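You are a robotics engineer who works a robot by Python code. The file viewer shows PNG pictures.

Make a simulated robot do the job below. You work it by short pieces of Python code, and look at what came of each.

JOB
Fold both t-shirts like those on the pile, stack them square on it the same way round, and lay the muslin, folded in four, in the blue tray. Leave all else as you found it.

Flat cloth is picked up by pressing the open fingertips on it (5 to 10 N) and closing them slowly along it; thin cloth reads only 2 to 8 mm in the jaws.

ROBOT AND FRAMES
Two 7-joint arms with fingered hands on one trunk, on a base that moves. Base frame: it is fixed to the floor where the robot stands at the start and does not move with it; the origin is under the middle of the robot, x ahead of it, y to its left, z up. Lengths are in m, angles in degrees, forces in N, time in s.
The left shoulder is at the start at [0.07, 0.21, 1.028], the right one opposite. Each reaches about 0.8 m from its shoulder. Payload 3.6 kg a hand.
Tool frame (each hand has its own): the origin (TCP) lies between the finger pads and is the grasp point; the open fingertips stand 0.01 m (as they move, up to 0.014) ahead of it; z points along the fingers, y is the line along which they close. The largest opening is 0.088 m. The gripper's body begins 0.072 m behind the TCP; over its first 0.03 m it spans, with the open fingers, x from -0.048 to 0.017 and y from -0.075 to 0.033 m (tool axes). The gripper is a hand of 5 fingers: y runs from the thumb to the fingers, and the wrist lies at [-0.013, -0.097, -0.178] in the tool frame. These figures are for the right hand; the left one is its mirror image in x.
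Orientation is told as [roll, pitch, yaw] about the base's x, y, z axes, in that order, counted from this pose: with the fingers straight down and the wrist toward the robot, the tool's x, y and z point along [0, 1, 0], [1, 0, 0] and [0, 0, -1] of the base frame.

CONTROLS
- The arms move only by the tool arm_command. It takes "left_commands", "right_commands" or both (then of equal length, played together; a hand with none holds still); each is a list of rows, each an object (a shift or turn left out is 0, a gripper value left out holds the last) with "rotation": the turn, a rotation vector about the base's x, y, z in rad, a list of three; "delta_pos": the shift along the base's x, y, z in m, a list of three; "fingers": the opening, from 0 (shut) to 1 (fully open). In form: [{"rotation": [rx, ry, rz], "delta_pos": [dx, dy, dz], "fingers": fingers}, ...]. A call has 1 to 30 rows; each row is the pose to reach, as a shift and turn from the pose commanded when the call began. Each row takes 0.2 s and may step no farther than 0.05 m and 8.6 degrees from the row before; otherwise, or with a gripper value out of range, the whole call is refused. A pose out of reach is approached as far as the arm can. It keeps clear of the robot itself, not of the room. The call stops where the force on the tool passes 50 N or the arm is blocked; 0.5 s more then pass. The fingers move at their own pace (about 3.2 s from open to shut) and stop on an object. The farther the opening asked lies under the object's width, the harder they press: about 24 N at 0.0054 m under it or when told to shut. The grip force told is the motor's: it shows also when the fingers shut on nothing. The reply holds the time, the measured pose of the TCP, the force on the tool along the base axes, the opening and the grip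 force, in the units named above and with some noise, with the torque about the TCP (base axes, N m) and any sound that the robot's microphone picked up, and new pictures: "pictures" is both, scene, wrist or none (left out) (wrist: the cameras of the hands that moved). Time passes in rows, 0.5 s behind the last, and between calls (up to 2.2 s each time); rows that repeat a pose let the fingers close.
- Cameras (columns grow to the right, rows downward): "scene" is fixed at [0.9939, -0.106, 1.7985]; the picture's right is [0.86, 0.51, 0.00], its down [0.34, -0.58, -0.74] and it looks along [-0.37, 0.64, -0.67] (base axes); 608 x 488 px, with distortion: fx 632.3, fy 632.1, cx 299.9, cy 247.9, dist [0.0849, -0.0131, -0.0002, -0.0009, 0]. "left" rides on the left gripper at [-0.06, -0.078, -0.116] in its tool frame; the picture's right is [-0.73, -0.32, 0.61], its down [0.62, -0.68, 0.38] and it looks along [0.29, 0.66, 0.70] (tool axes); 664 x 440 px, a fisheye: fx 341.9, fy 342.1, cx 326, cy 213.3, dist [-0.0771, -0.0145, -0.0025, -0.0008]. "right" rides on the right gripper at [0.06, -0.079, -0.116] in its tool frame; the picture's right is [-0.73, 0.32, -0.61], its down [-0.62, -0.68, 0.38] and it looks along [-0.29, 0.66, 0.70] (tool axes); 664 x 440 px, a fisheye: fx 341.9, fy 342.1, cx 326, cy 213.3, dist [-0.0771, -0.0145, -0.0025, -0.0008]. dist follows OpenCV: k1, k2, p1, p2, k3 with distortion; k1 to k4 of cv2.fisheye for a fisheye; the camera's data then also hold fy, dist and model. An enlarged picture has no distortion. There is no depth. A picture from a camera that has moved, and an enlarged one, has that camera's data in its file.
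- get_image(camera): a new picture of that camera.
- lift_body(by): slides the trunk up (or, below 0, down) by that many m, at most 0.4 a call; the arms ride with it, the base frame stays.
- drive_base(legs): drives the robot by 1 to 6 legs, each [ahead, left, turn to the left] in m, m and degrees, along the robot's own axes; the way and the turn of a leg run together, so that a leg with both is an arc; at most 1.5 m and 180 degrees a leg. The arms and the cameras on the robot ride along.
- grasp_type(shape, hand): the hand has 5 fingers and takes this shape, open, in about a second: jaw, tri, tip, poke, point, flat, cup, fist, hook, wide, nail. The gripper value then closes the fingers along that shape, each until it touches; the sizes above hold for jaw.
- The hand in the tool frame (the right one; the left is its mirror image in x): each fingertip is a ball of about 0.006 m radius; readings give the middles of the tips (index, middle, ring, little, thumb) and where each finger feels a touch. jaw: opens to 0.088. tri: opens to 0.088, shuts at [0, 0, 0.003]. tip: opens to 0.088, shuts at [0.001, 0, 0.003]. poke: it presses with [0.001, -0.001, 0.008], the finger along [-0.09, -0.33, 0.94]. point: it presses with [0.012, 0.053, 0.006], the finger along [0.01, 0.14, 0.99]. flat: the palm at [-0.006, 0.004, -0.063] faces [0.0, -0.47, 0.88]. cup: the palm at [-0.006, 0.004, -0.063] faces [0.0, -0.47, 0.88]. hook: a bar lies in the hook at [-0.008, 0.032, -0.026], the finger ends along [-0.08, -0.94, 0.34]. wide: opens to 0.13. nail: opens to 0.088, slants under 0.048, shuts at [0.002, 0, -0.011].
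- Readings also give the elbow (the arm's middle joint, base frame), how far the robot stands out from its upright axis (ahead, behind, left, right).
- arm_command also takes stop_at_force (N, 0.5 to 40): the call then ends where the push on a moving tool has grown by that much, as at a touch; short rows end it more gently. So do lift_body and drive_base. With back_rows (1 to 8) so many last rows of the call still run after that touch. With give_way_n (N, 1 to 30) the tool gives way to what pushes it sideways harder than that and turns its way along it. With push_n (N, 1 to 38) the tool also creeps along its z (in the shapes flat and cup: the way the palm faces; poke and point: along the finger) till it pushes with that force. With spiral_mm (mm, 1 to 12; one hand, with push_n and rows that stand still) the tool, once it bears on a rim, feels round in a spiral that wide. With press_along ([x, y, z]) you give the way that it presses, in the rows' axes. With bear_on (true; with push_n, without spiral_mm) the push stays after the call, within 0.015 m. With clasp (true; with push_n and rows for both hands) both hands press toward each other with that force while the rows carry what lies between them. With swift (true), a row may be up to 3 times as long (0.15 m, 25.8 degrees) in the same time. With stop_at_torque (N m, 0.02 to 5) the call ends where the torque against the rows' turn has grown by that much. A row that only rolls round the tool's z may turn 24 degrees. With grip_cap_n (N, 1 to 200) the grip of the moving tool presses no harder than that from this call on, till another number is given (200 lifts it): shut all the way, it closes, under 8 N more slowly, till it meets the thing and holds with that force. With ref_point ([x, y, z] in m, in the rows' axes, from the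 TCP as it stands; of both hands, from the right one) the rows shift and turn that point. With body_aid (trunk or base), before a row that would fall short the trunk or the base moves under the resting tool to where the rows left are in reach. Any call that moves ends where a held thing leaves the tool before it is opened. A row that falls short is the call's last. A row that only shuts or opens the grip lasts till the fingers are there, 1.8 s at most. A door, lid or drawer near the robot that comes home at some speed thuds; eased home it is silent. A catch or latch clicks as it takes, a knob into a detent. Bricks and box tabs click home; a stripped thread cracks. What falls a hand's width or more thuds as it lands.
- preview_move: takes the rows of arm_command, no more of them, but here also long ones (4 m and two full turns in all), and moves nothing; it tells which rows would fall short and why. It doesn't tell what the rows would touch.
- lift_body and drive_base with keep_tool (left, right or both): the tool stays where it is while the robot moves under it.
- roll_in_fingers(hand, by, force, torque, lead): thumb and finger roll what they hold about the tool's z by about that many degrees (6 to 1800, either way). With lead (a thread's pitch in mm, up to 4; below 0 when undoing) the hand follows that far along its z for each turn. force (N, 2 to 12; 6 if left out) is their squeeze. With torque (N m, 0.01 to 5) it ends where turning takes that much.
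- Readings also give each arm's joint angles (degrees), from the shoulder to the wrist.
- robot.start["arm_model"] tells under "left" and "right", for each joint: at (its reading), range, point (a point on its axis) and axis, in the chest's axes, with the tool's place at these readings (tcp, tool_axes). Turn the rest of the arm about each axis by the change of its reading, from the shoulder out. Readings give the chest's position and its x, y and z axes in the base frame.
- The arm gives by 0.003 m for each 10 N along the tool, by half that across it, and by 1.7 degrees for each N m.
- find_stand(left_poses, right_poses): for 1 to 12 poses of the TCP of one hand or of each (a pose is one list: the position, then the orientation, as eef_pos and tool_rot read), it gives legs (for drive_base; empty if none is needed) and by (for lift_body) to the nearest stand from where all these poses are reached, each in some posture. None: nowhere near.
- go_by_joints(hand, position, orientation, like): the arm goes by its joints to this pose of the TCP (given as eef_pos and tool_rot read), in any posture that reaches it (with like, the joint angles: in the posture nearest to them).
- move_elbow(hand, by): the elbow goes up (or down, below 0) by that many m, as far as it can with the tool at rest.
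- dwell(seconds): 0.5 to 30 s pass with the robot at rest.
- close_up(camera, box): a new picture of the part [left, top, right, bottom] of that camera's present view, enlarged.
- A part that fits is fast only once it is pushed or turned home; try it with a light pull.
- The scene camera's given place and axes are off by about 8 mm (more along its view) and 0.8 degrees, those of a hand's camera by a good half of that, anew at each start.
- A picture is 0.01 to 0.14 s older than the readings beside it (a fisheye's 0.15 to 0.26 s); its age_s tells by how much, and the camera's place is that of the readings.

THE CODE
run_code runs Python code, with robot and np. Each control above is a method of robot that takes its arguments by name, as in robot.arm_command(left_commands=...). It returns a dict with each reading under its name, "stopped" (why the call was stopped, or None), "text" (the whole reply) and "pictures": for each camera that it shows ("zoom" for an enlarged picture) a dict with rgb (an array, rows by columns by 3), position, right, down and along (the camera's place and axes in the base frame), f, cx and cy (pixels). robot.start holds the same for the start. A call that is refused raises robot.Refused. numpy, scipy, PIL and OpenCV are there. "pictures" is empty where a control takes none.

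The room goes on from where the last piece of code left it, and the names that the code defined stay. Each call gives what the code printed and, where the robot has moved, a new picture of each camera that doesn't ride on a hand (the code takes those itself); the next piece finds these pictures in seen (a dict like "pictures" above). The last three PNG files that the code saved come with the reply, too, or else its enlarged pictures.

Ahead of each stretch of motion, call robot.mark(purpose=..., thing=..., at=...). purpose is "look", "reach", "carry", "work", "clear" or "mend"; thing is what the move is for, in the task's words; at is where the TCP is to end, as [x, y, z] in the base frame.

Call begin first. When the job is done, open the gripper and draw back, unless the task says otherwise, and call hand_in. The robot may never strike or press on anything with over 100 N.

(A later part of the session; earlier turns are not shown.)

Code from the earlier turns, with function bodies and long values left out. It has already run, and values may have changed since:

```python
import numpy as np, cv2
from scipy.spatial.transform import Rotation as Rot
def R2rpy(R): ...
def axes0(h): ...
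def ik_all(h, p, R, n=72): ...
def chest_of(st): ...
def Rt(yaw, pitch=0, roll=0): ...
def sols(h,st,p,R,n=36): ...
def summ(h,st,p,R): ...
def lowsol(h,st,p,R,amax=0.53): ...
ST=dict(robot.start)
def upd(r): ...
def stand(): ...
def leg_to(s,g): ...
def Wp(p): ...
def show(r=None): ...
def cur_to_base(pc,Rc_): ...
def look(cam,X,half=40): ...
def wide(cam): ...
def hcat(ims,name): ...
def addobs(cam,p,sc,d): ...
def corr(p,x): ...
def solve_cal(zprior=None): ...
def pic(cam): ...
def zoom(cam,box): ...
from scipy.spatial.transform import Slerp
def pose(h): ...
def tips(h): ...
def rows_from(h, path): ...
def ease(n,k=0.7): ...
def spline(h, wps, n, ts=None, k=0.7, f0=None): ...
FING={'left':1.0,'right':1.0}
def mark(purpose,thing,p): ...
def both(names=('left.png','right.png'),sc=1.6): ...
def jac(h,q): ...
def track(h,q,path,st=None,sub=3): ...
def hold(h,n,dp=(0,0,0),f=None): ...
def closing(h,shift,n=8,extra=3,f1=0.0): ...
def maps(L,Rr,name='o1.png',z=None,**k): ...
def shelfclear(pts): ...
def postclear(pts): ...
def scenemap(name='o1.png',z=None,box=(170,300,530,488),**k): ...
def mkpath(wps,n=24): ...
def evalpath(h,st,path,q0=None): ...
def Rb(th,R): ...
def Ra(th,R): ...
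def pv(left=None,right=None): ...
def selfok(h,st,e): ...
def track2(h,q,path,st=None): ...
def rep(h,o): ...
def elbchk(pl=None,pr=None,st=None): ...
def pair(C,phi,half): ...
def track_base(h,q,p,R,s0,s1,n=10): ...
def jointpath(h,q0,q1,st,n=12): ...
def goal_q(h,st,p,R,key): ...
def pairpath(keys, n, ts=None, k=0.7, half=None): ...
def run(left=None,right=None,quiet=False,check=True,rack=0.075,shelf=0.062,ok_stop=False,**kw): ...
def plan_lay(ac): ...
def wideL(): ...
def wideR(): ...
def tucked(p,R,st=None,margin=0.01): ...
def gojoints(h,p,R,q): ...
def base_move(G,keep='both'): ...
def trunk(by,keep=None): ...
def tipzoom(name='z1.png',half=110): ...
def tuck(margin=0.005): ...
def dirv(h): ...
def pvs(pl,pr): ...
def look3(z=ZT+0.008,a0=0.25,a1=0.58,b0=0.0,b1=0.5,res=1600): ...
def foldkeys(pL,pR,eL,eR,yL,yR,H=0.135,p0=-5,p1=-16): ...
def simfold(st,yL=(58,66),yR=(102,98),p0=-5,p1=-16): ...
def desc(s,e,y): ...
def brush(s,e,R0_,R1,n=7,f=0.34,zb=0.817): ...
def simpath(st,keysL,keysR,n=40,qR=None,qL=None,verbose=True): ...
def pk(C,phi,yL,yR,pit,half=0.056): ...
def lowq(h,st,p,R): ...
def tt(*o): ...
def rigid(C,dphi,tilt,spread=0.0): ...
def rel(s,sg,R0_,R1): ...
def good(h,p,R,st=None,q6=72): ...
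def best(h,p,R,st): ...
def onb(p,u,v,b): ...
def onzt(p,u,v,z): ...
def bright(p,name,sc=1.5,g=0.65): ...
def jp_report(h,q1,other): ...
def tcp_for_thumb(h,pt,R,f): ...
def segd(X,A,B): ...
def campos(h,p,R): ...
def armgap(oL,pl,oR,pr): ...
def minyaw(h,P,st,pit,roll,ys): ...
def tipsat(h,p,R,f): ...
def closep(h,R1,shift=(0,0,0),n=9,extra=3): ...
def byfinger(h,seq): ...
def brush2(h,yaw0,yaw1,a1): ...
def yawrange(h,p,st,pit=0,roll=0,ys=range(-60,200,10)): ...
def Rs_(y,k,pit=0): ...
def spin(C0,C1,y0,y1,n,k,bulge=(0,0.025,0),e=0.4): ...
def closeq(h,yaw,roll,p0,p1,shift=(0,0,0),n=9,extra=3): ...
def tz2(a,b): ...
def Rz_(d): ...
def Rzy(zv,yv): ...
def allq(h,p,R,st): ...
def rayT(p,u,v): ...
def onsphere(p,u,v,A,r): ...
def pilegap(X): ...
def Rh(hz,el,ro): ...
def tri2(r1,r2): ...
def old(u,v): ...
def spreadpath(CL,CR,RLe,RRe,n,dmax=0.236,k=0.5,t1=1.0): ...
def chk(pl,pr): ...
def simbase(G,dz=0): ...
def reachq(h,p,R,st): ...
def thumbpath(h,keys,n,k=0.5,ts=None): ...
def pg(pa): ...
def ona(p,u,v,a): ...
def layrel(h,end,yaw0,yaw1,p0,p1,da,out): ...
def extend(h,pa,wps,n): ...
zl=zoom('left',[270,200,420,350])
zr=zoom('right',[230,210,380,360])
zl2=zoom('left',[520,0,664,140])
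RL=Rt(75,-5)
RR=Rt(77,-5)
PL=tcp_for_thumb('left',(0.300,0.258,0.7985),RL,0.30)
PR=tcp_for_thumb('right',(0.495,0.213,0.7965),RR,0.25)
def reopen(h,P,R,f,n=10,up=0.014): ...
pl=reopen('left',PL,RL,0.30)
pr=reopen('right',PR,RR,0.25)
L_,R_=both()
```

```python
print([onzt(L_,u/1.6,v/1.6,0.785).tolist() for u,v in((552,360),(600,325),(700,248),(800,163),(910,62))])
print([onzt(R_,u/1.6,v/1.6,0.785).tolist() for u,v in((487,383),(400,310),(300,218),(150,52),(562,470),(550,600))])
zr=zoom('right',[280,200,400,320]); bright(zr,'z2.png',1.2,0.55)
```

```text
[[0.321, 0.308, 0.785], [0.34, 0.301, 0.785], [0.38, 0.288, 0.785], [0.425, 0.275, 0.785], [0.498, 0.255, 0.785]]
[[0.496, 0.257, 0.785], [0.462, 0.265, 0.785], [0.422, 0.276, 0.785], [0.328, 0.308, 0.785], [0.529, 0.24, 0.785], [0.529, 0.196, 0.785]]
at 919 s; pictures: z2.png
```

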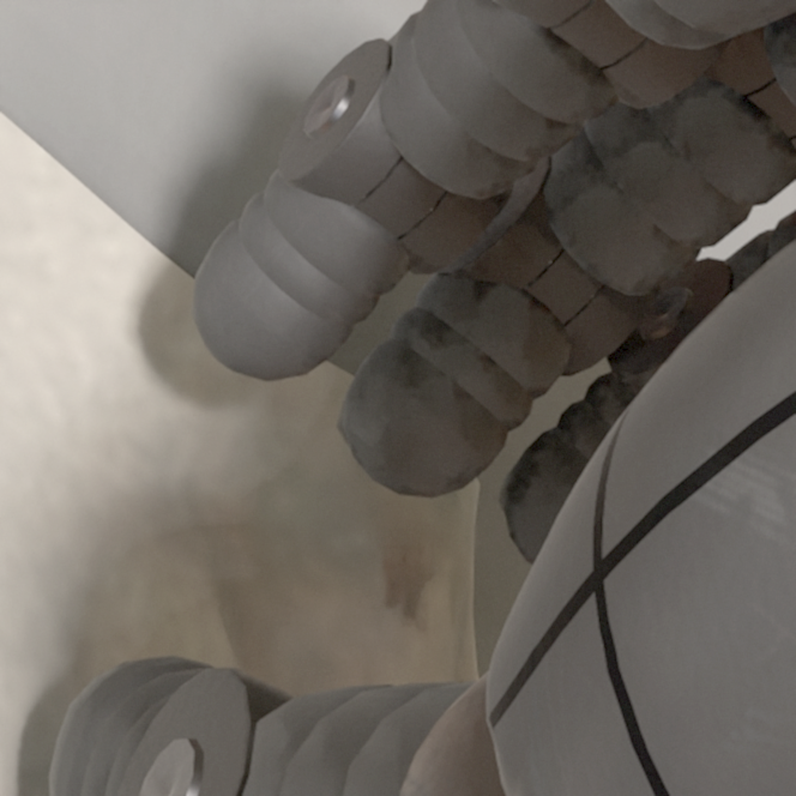

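```python
def closethumb(h,yaw,p0,p1,adv=0.0,n=9,extra=2):
    p,R=pose(h); f0=FING[h]; g=0.0065+0.0435*f0; t0=p+R@np.array([0,-g,0.002]); out=[(p,R,f0)]
    for i in range(1,n+1):
        t=i/n; R1=Rt(yaw,p0+(p1-p0)*t); f=f0*(1-t); out.append((tcp_for_thumb(h,t0+adv*t*dirv(h),R1,f),R1,f))
    return out+[out[-1]]*extra
r=run(left=hold('left',6,(0.001,0.005,-0.008)),right=hold('right',6,(0,0.001,-0.006)),push_n=6,press_along=[0,0,-1],check=False)
print(np.round(tips('left'),4),np.round(tips('right'),4))
r=run(left=closethumb('left',75,-5,-9,0.002),right=closethumb('right',77,-5,-9,0.002),push_n=6,press_along=[0,0,-1],check=False,ok_stop=True)
L_,R_=both()
print(np.round(tips('left'),3),np.round(tips('right'),3))
```

```text
stopped: None t 920.7
left [0.3062 0.2808 0.7936] [-0.1 -5.  75. ] F [-0.5 -1.   7.4] w 0.024 g 0.1 elb [0.02 0.04 1.05] q [ 40  11 -78  74   3 -54  68]
right [0.4988 0.2302 0.7936] [ 0.1 -4.8 77.3] F [ 0.2 -2.6  7.9] w 0.0207 g 0.2 elb [ 0.53 -0.17  0.98] q [ -4  14 -11  98  -6 -54  29]
stand [ 0.248 -0.235 87.8    1.28 ] out [0.57, 0.27, 0.31, 0.34]
[[0.3148 0.2983 0.7913]
 [0.302  0.301  0.7915]
 [0.2896 0.3062 0.7944]
 [0.276  0.3096 0.8056]
 [0.3016 0.2613 0.7892]] [[0.4977 0.2481 0.7926]
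 [0.5129 0.2445 0.7913]
 [0.5242 0.2421 0.7948]
 [0.5376 0.2401 0.8049]
 [0.4947 0.2123 0.7891]]
stopped: stopped in row 10 (right hand): the held thing left the tool; the commanded pose is now the measured one t 923.2
left [0.3034 0.273  0.7892] [-0.3 -8.3 75. ] F [-1.4  1.1  3. ] w 0.0065 g 12.5 elb [0.01 0.03 1.04] q [ 37  12 -78  76  -4 -54  71]
right [0.4974 0.2239 0.7918] [-0.3 -8.8 76.9] F [-0.1 -1.7  5.6] w 0.0 g 0.1 elb [ 0.53 -0.19  0.98] q [ -7  13 -10 100 -11 -49  31]
stand [ 0.248 -0.235 87.8    1.28 ] out [0.55, 0.27, 0.32, 0.34]
[[0.31  0.278 0.788]
 [0.297 0.282 0.789]
 [0.283 0.284 0.79 ]
 [0.27  0.287 0.8  ]
 [0.304 0.274 0.791]] [[0.494 0.232 0.789]
 [0.507 0.227 0.789]
 [0.52  0.219 0.792]
 [0.533 0.216 0.802]
 [0.497 0.223 0.789]]
at 924 s; pictures: scene, left.png, right.png
```

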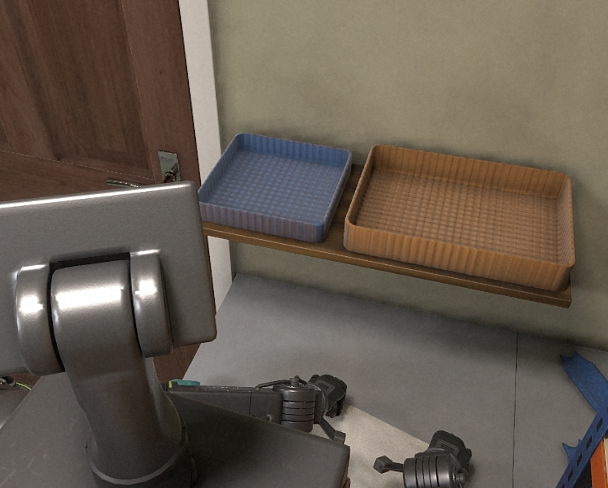

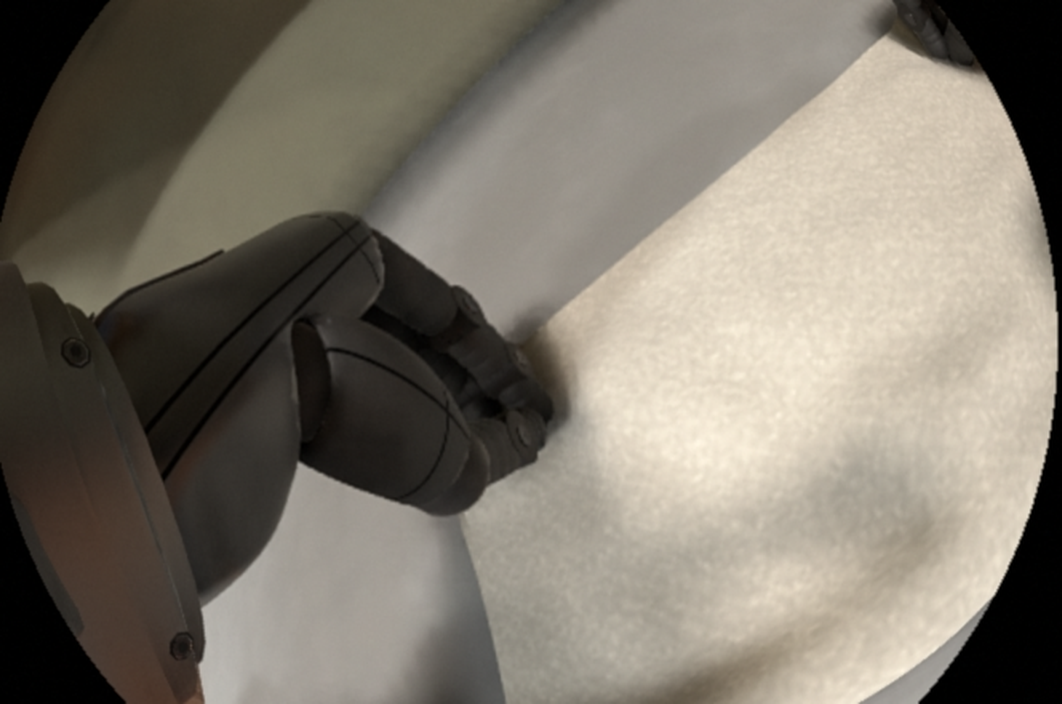

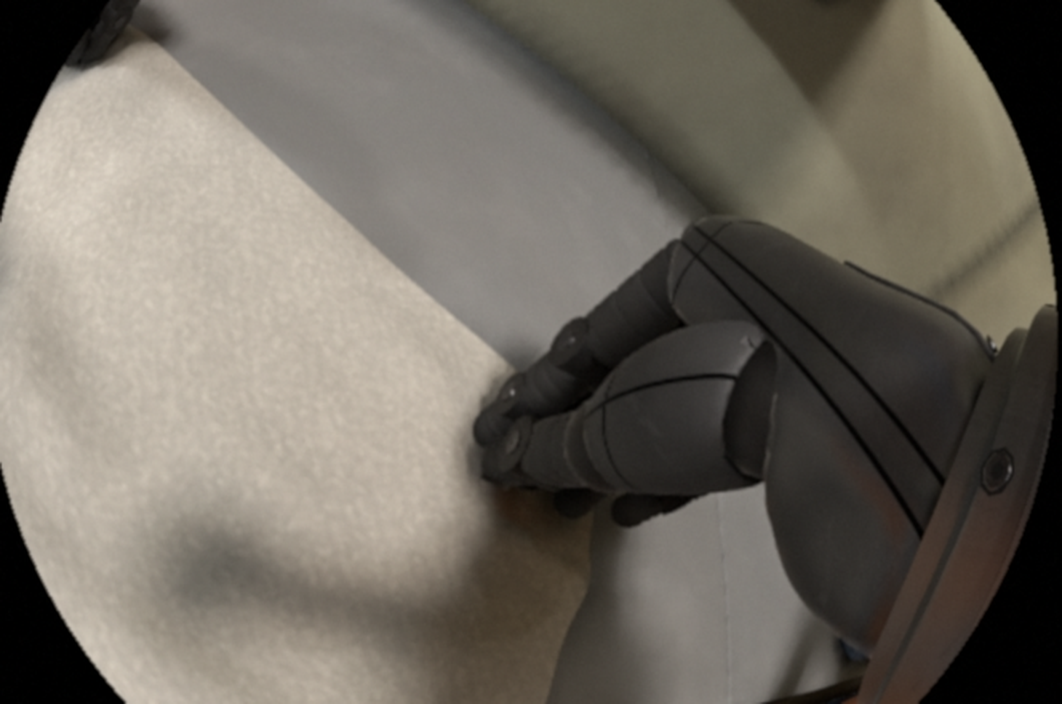

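```python
print([k for k in ST if k.startswith('right')])
print(r['text'][:2500])
print([onzt(L_,u/1.6,v/1.6,0.785).tolist() for u,v in((527,340),(600,276),(700,191),(800,106),(893,30))])
print([onzt(R_,u/1.6,v/1.6,0.785).tolist() for u,v in((515,368),(400,268),(300,178),(150,38))])
```

```text
['right_eef_pos', 'right_tool_rot', 'right_force', 'right_wrist_torque', 'right_grip_width', 'right_finger_force', 'right_shape', 'right_fingertips', 'right_joint angles', 'right_elbow', "right joints allow a turn about the tool's z of", 'right_mean force', 'right_touch', 'right hand out of reach, approached as far as the arm can']
clock: 923.2
left_eef_pos: [0.7176, 0.4943, 0.7892]
left_tool_rot: [-0.3, -8.3, 90.5]
left_force: [-1.6, 0.7, 3.0]
left_wrist_torque: [0.05, -0.08, -0.06]
left_grip_width: 0.0065
left_finger_force: 12.5
left_shape: jaw
left_fingertips: [[-0.0047, 0.0065, 0.0022], [0.0082, 0.0065, 0.0014], [0.0226, 0.0052, 0.0], [0.0359, 0.0061, -0.0102], [-0.0001, 0.0011, -0.0012]]
left_joint angles: [37.2, 12.5, -78.5, 76.2, -3.7, -53.5, 71.4]
left_elbow: [0.5, 0.183, 1.041]
right_eef_pos: [0.9177, 0.4989, 0.7918]
right_tool_rot: [-0.3, -8.8, 92.4]
right_force: [0.4, -1.7, 5.6]
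right_wrist_torque: [0.13, 0.06, 0.03]
right_grip_width: 0.0
right_finger_force: 0.1
right_shape: jaw
right_fingertips: [[0.0047, 0.0065, 0.0035], [-0.0089, 0.0044, 0.0032], [-0.0231, 0.0008, -0.0002], [-0.0362, 0.0021, -0.01], [0.0001, -0.0018, 0.0023]]
right_joint angles: [-7.0, 13.1, -10.5, 99.9, -10.6, -49.3, 31.3]
right_elbow: [1.055, 0.11, 0.979]
left joints allow a turn about the tool's z of: [60.0, -50.0]
right joints allow a turn about the tool's z of: [30.0, -240.0]
trunk travel left (down, up): [-0.816, 0.124]
robot x, y, heading: [0.8003, -0.0103, 103.3]
stands out: [0.55, 0.27, 0.32, 0.34]
chest position: [0.8016, -0.0115, 1.2805]
chest axes: [[-0.2288, 0.9735, -0.001], [-0.9735, -0.2288, 0.0], [-0.0002, 0.001, 1.0]]
stops so far: 2
stopped in row 10 (right hand): the held thing left the tool; the commanded pose is now the measured one
[[0.32, 0.308, 0.785], [0.351, 0.301, 0.785], [0.393, 0.289, 0.785], [0.441, 0.276, 0.785], [0.503, 0.258, 0.785]]
[[0.5, 0.258, 0.785], [0.454, 0.27, 0.785], [0.413, 0.28, 0.785], [0.324, 0.303, 0.785]]
at 924 s; pictures: none, as the robot has not moved
```

```python
RL=Rt(75,0); RR=Rt(77,0)
PL=tcp_for_thumb('left',(0.301,0.262,0.797),RL,0.34); PR=tcp_for_thumb('right',(0.494,0.2115,0.797),RR,0.30)
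print(np.round(tipsat('left',PL,RL,0.34),3)); print(np.round(tipsat('right',PR,RR,0.30),3))
FING['left']=0.0;FING['right']=0.0
pl=reopen('left',PL,RL,0.34,up=0.008); pr=reopen('right',PR,RR,0.30,up=0.008)
chk(pl,pr)
mark('mend','muslin',PR)
r=run(left=pl,right=pr)
r=run(left=hold('left',6,(0,0,-0.006)),right=hold('right',6,(0,0,-0.006)),push_n=7,press_along=[0,0,-1],check=False)
print(np.round(tips('left'),4),np.round(tips('right'),4)); print([l for l in r['text'].split('\n') if 'touch' in l or 'torque' in l])
L_,R_=both()
```

```text
[[0.317 0.302 0.797]
 [0.303 0.305 0.796]
 [0.29  0.309 0.799]
 [0.301 0.262 0.798]]
[[0.498 0.251 0.797]
 [0.512 0.248 0.796]
 [0.525 0.244 0.799]
 [0.494 0.212 0.798]]
every row is in reach
  left shelf 0.186 rack 0.349 q6 -57 q4 72..78 flags [] end [ 42  10 -78  72  11 -57  62] [0.03 0.05 1.06]
  right shelf 0.233 rack 0.112 q6 -61 q4 99..102 flags [] end [ -1  15 -11  99  -2 -61  27] [ 0.54 -0.16  0.98]
armgap [0.153 0.155 0.199 0.082]
stopped: None t 927.3
left [0.3069 0.2823 0.7979] [-0.1  0.  74.9] F [-0.  -0.1 -0.3] w 0.0274 g 0.0 elb [0.02 0.05 1.06] q [ 42  10 -77  73  11 -57  62]
right [0.4986 0.2305 0.797 ] [ 0.  -0.1 76.9] F [-0.5 -0.9  0.4] w 0.0257 g 0.0 elb [ 0.53 -0.16  0.98] q [ -1  14 -11  99  -2 -60  27]
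stand [ 0.248 -0.235 87.8    1.28 ] out [0.58, 0.27, 0.31, 0.34]
stopped: None t 929.1
left [0.3068 0.2823 0.7909] [-0.1  0.1 74.9] F [-0.7  0.5  7. ] w 0.0311 g 0.0 elb [0.03 0.05 1.05] q [ 41   9 -77  70  10 -55  62]
right [0.4986 0.2308 0.7917] [ 0.  -0.2 76.8] F [ 1.3 -1.   8.7] w 0.0257 g 0.0 elb [ 0.53 -0.16  0.98] q [ -1  14 -11  97  -2 -59  27]
stand [ 0.248 -0.235 87.8    1.28 ] out [0.58, 0.27, 0.3, 0.34]
[[0.3169 0.3007 0.7874]
 [0.3032 0.3049 0.7873]
 [0.2897 0.3085 0.7915]
 [0.2777 0.3132 0.8013]
 [0.3016 0.2622 0.7891]] [[0.4981 0.2503 0.789 ]
 [0.5123 0.2479 0.7884]
 [0.5253 0.2446 0.7919]
 [0.5378 0.2441 0.8021]
 [0.4951 0.2113 0.789 ]]
['left_wrist_torque: [-0.13, 0.0, 0.01]', 'right_wrist_torque: [0.12, 0.06, 0.01]']
at 929 s; pictures: scene, left.png, right.png
```

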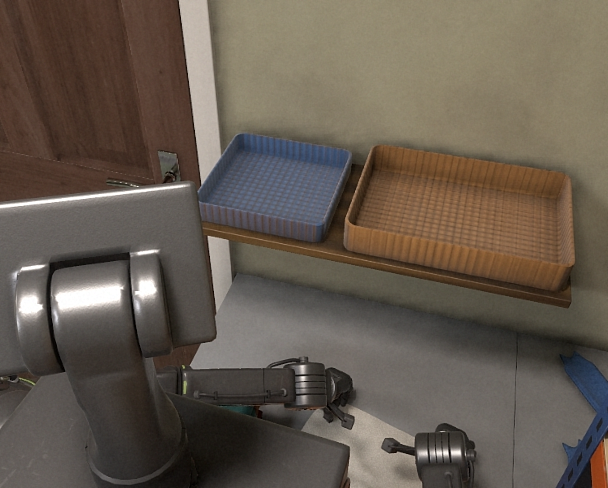

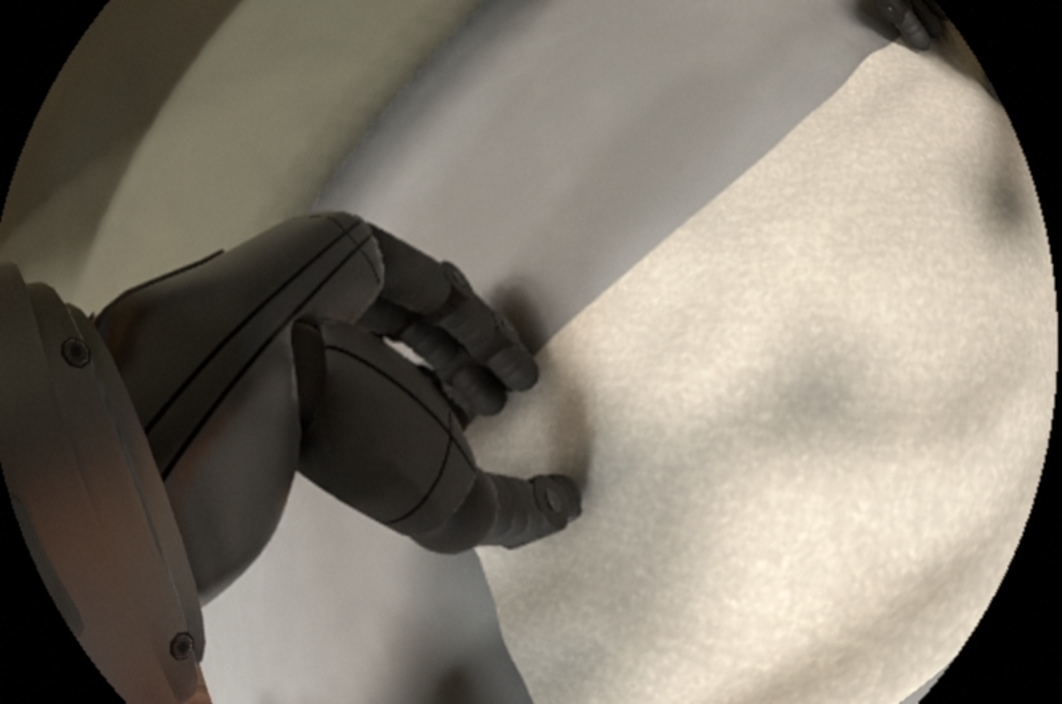

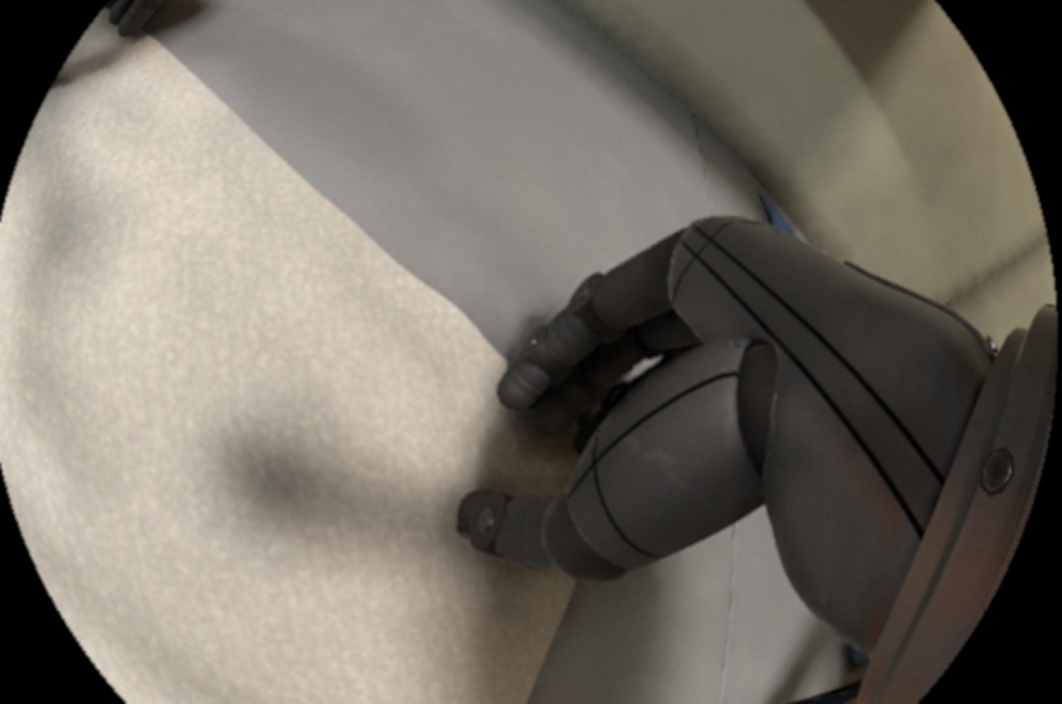

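```python
r=run(left=closethumb('left',75,0,0,0.003,n=12,extra=2),right=closethumb('right',77,0,0,0.002,n=12,extra=2),push_n=7,press_along=[0,0,-1],check=False,ok_stop=True)
L_,R_=both()
print(np.round(tips('left'),3),np.round(tips('right'),3))
zl2=zoom('left',[520,0,664,140]); bright(zl2,'z3.png',1.2,0.7)
```

```text
stopped: None t 934.1
left [0.3043 0.2722 0.7901] [-0.2 -0.4 74.9] F [-0.4  2.3  7.4] w 0.0026 g 12.3 elb [0.02 0.04 1.05] q [ 40  11 -77  74   8 -56  63]
right [0.4964 0.2203 0.791 ] [-0.2  0.  77.3] F [1.  1.2 6.6] w 0.0054 g 12.1 elb [ 0.53 -0.17  0.98] q [ -3  14 -11  99  -3 -60  27]
stand [ 0.248 -0.235 87.8    1.28 ] out [0.55, 0.27, 0.31, 0.34]
[[0.31  0.276 0.788]
 [0.296 0.279 0.788]
 [0.282 0.28  0.788]
 [0.271 0.285 0.799]
 [0.305 0.273 0.79 ]] [[0.493 0.229 0.788]
 [0.507 0.225 0.788]
 [0.521 0.219 0.791]
 [0.533 0.217 0.801]
 [0.495 0.217 0.791]]
at 934 s; pictures: scene, left.png, right.png, z3.png
```

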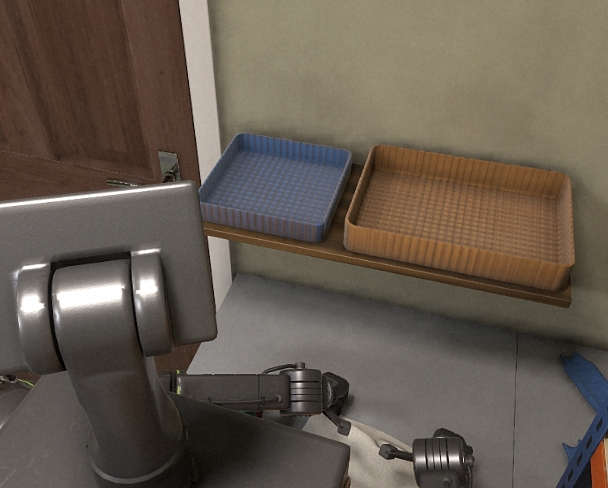

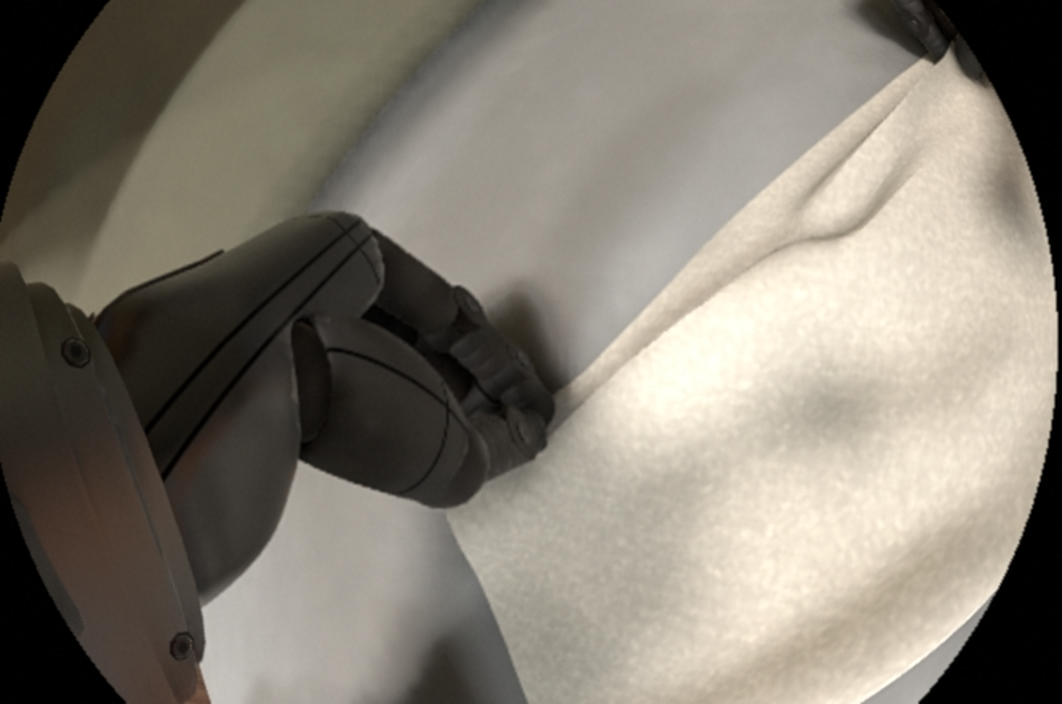

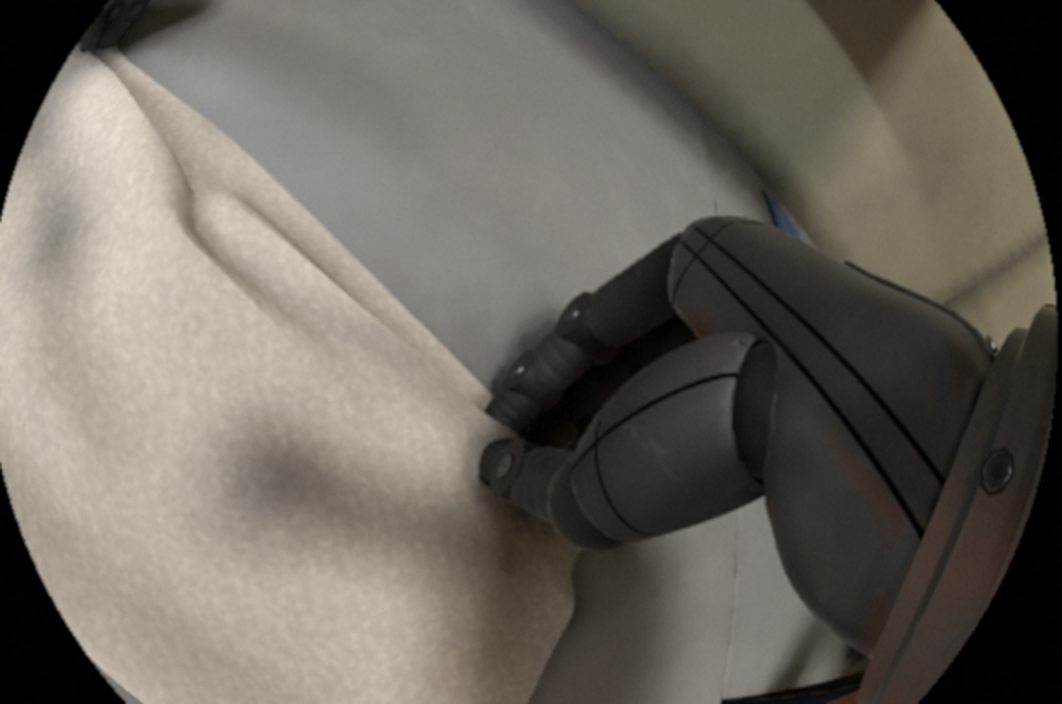

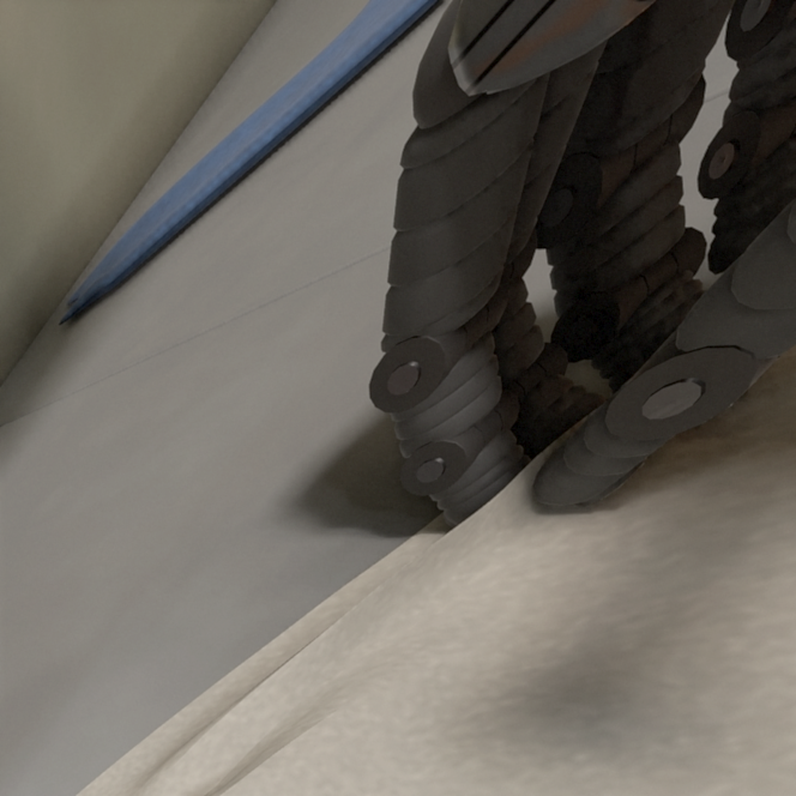

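```python
nb=np.array([0.21,0.978,0]); ub=np.array([0.978,-0.21,0]); ez=np.array([0,0,1.])
pL0=pose('left')[0]; pR0=pose('right')[0]
pl=spline('left',[(pL0+0.012*ez-0.003*nb,Rt(74,-2),None),(pL0+0.05*ez-0.035*nb,Rt(71,-10),None)],7)
pr=spline('right',[(pR0+0.012*ez-0.003*nb,Rt(76,-2),None),(pR0+0.05*ez-0.035*nb,Rt(74,-10),None)],7)
chk(pl,pr)
mark('work','muslin',pr[-1][0])
r=run(left=pl,right=pr,ok_stop=True)
L_,R_=both()
```

```text
every row is in reach
  left shelf 0.201 rack 0.350 q6 -62 q4 75..95 flags [] end [ 36  20 -78  95  -3 -62  68] [-0.03  0.03  1.04]
  right shelf 0.246 rack 0.114 q6 -60 q4 101..116 flags [] end [-15  12 -10 116 -14 -58  33] [ 0.52 -0.23  0.98]
armgap [0.154 0.154 0.199 0.082]
stopped: stopped in row 5 (left hand): the held thing left the tool; the commanded pose is now the measured one t 935.3
left [0.3001 0.2556 0.8209] [ 0.1 -5.7 72.8] F [-0.4  0.2 -0.8] w 0.0 g 2.7 elb [-0.01  0.03  1.05] q [ 38  16 -77  87   2 -60  66]
right [0.4929 0.205  0.8208] [ 0.1 -5.6 75.1] F [-0.1 -1.8 -0.5] w 0.0039 g 11.7 elb [ 0.53 -0.2   0.98] q [ -9  13 -10 109  -9 -59  30]
stand [ 0.248 -0.235 87.8    1.28 ] out [0.53, 0.27, 0.34, 0.34]
at 936 s; pictures: scene, left.png, right.png
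```

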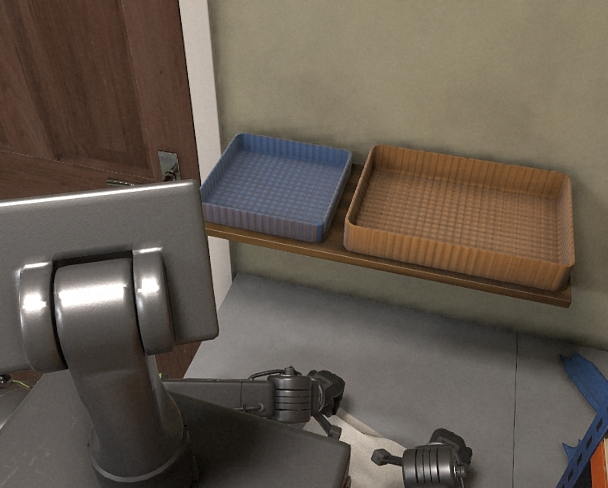

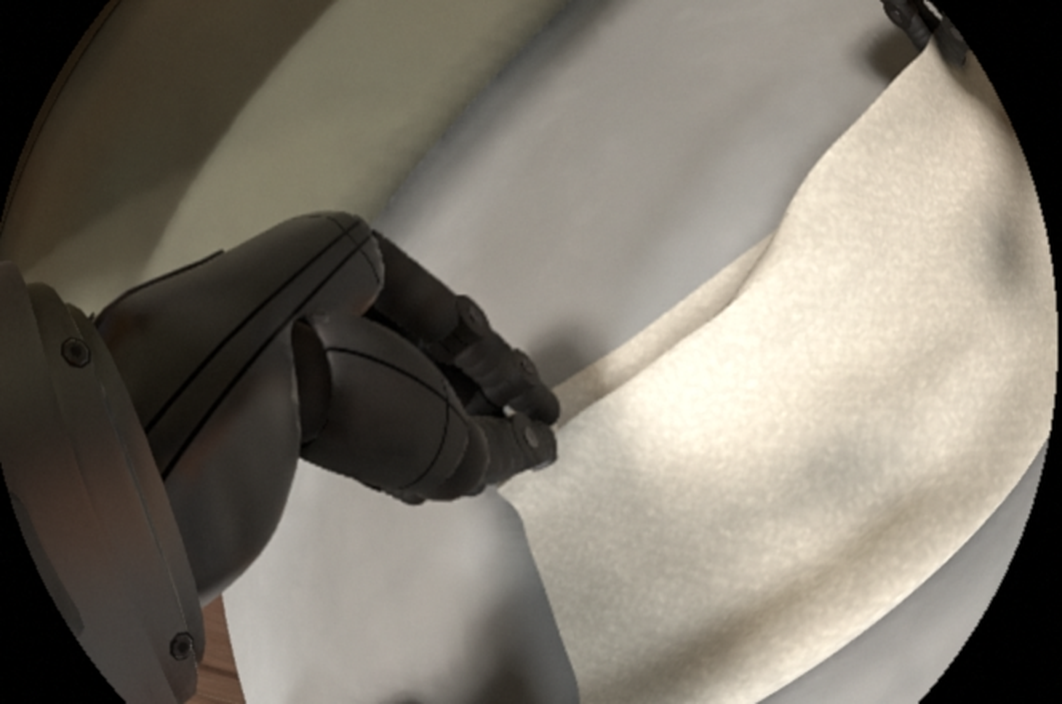

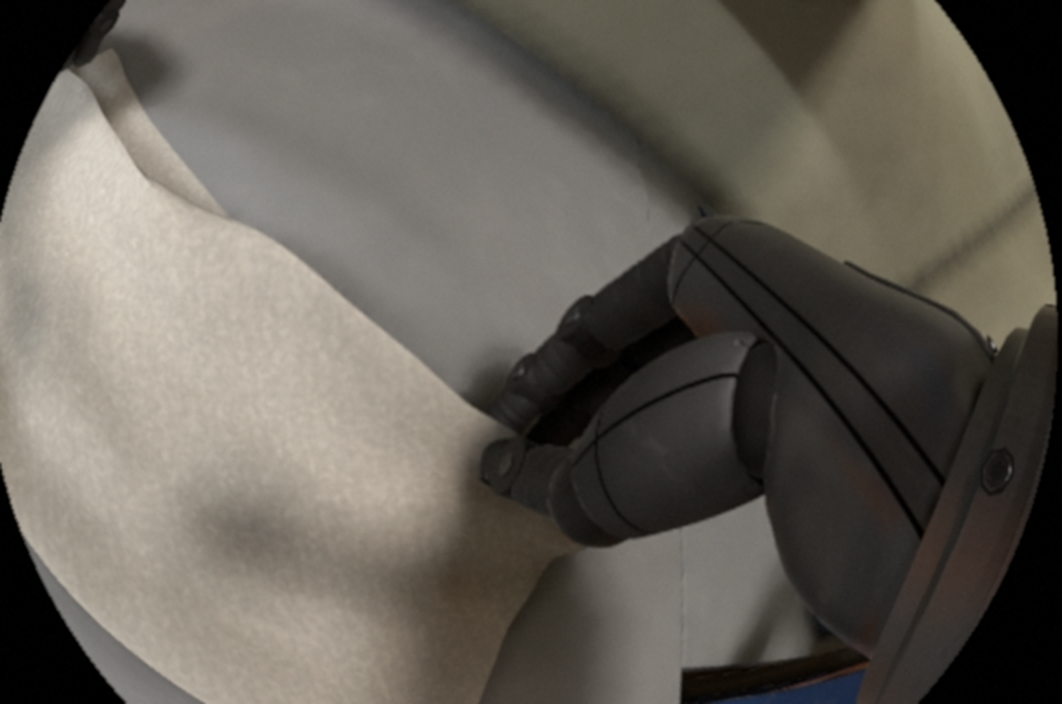

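```python
zr=zoom('right',[20,0,150,140]); bright(zr,'z2.png',1.4,0.8)
zl=zoom('left',[280,200,430,350]); bright(zl,'z1.png',1.4,0.7)
zs=zoom('scene',[300,390,420,488]); bright(zs,'z3.png',1.4,0.9)
```

```text
at 939 s; pictures: z2.png, z1.png, z3.png
```

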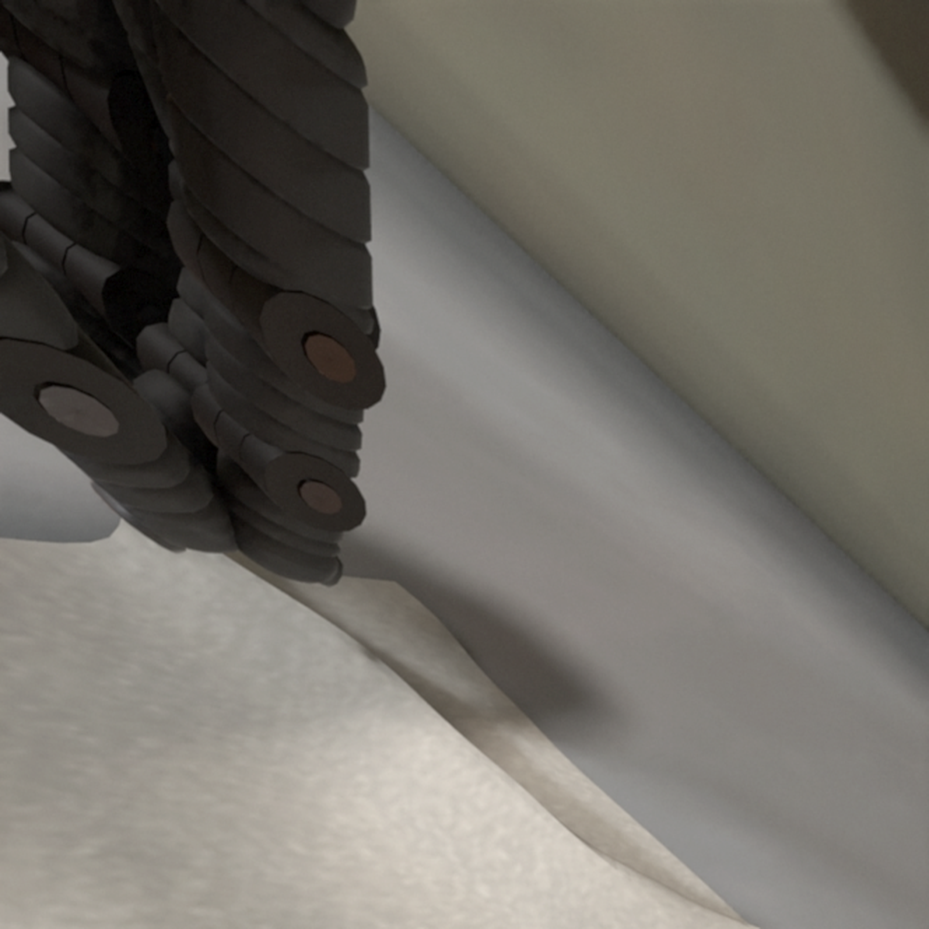

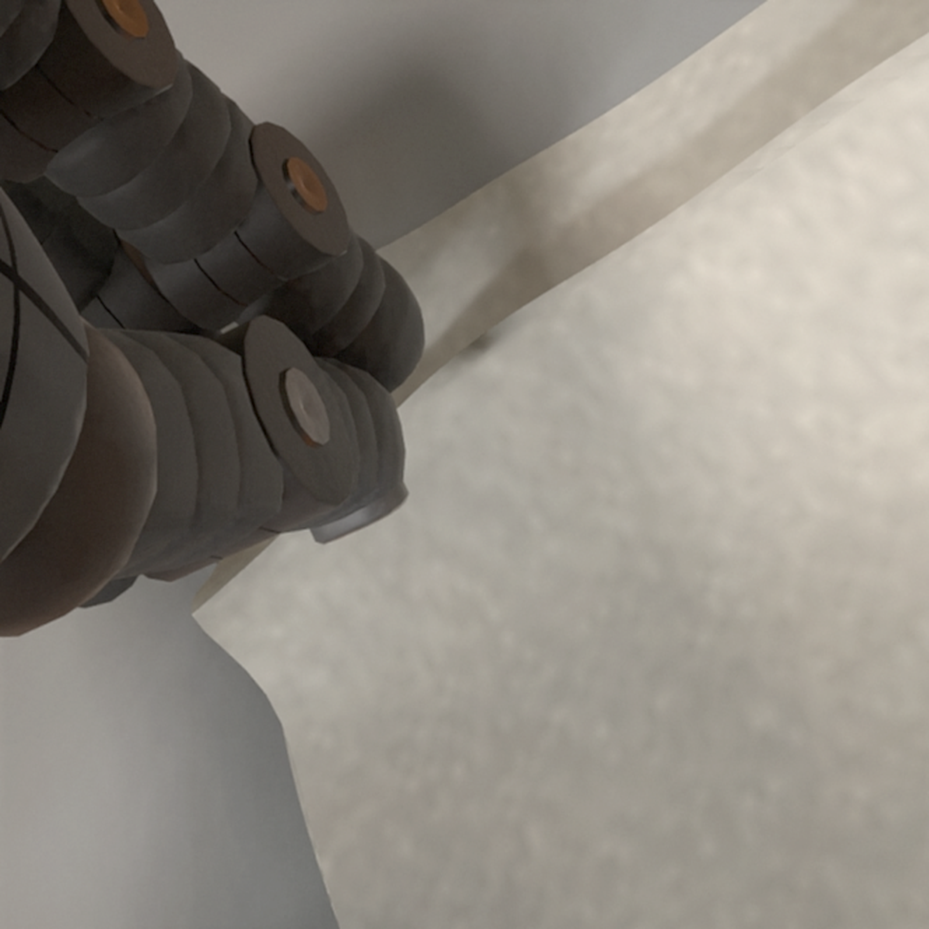

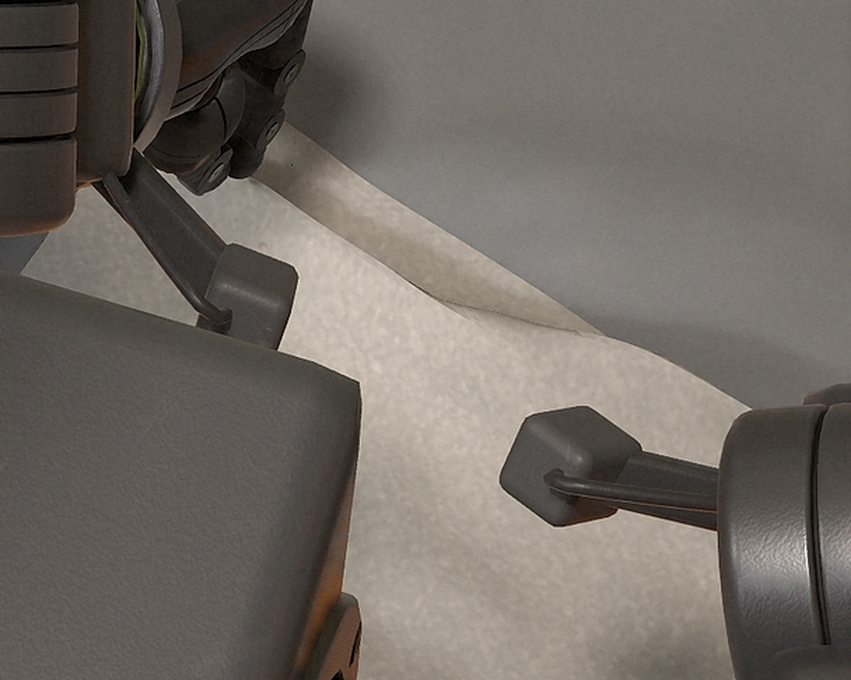

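```python
s=1.4
print('end',tt((zl,192/s,613/s),(zr,120/s,519/s)))
print('dimple',tt((zl,482/s,338/s),(zr,373/s,654/s)),tt((zs,253/s,180/s),(zr,373/s,654/s)))
print('foot',tt((zl,283/s,725/s),(zr,60/s,542/s)))
print('edge',[onzt(zl,u/s,v/s,0.784).tolist() for u,v in((380,248),(520,163),(765,3))], onzt(zr,400/s,582/s,0.784))
```

```text
end (array([0.27 , 0.275, 0.792]), [0.0027, 0.0027])
dimple (array([0.31 , 0.268, 0.797]), [0.0006, 0.0006]) (array([0.311, 0.267, 0.798]), [0.0003, 0.0003])
foot (array([0.268, 0.264, 0.786]), [0.0009, 0.0009])
edge [[0.307, 0.298, 0.784], [0.324, 0.29, 0.784], [0.352, 0.277, 0.784]] [0.285 0.311 0.784]
at 939 s; pictures: none, as the robot has not moved
```

```python
RL=Rt(78,0); PL=np.array([0.300,0.269,0.7945])
FING['left']=0.0
pl=spline('left',[(np.array([0.300,0.266,0.818]),Rt(76,-2),0.30),(PL,RL,0.30)],8,ts=[0.5,1])
chk(pl,None)
mark('mend','muslin',PL)
r=run(left=pl,ok_stop=True)
r=run(left=hold('left',3,(0,0,-0.003))+[(PL+np.array([0,0,-0.003])-0.002*t*dirv('left'),None,0.30*(1-t)) for t in np.r_[np.linspace(0,1,10)[1:],1,1]],push_n=5,press_along=[0,0,-1],check=False,ok_stop=True)
L_,R_=both()
print(np.round(tips('left'),3))
zr=zoom('right',[20,0,150,140]); bright(zr,'z2.png',1.2,0.7)
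```

```text
every row is in reach
  left shelf 0.194 rack 0.350 q6 -62 q4 75..86 flags [] end [ 39  11 -76  75   7 -60  65] [0.02 0.04 1.05]
stopped: None t 943.6
left [0.3007 0.2691 0.7946] [ 0.1  0.  78.1] F [-0.2  0.1 -0.3] w 0.0264 g 0.2 elb [0.02 0.04 1.04] q [ 38  11 -75  76   7 -60  65]
right [0.4931 0.2052 0.8205] [ 0.1 -5.5 75.1] F [-0.2 -1.4 -0.1] w 0.0039 g 11.9 elb [ 0.53 -0.2   0.98] q [ -9  13 -10 109  -9 -59  30]
stand [ 0.248 -0.235 87.8    1.28 ] out [0.56, 0.27, 0.31, 0.34]
stopped: None t 947.5
left [0.2993 0.2672 0.7908] [ 0.  -0.2 78.1] F [-0.   0.2  6.3] w 0.0054 g 12.2 elb [0.02 0.04 1.04] q [ 38  11 -75  75   6 -60  65]
right [0.4929 0.2048 0.8208] [ 0.1 -5.6 75.1] F [-0.4 -1.5 -0.1] w 0.0039 g 12.1 elb [ 0.53 -0.2   0.98] q [ -9  13 -10 109  -9 -59  30]
stand [ 0.248 -0.235 87.8    1.28 ] out [0.55, 0.27, 0.31, 0.34]
[[0.306 0.274 0.788]
 [0.292 0.277 0.788]
 [0.278 0.276 0.791]
 [0.265 0.281 0.801]
 [0.3   0.265 0.791]]
at 948 s; pictures: scene, left.png, right.png, z2.png
```

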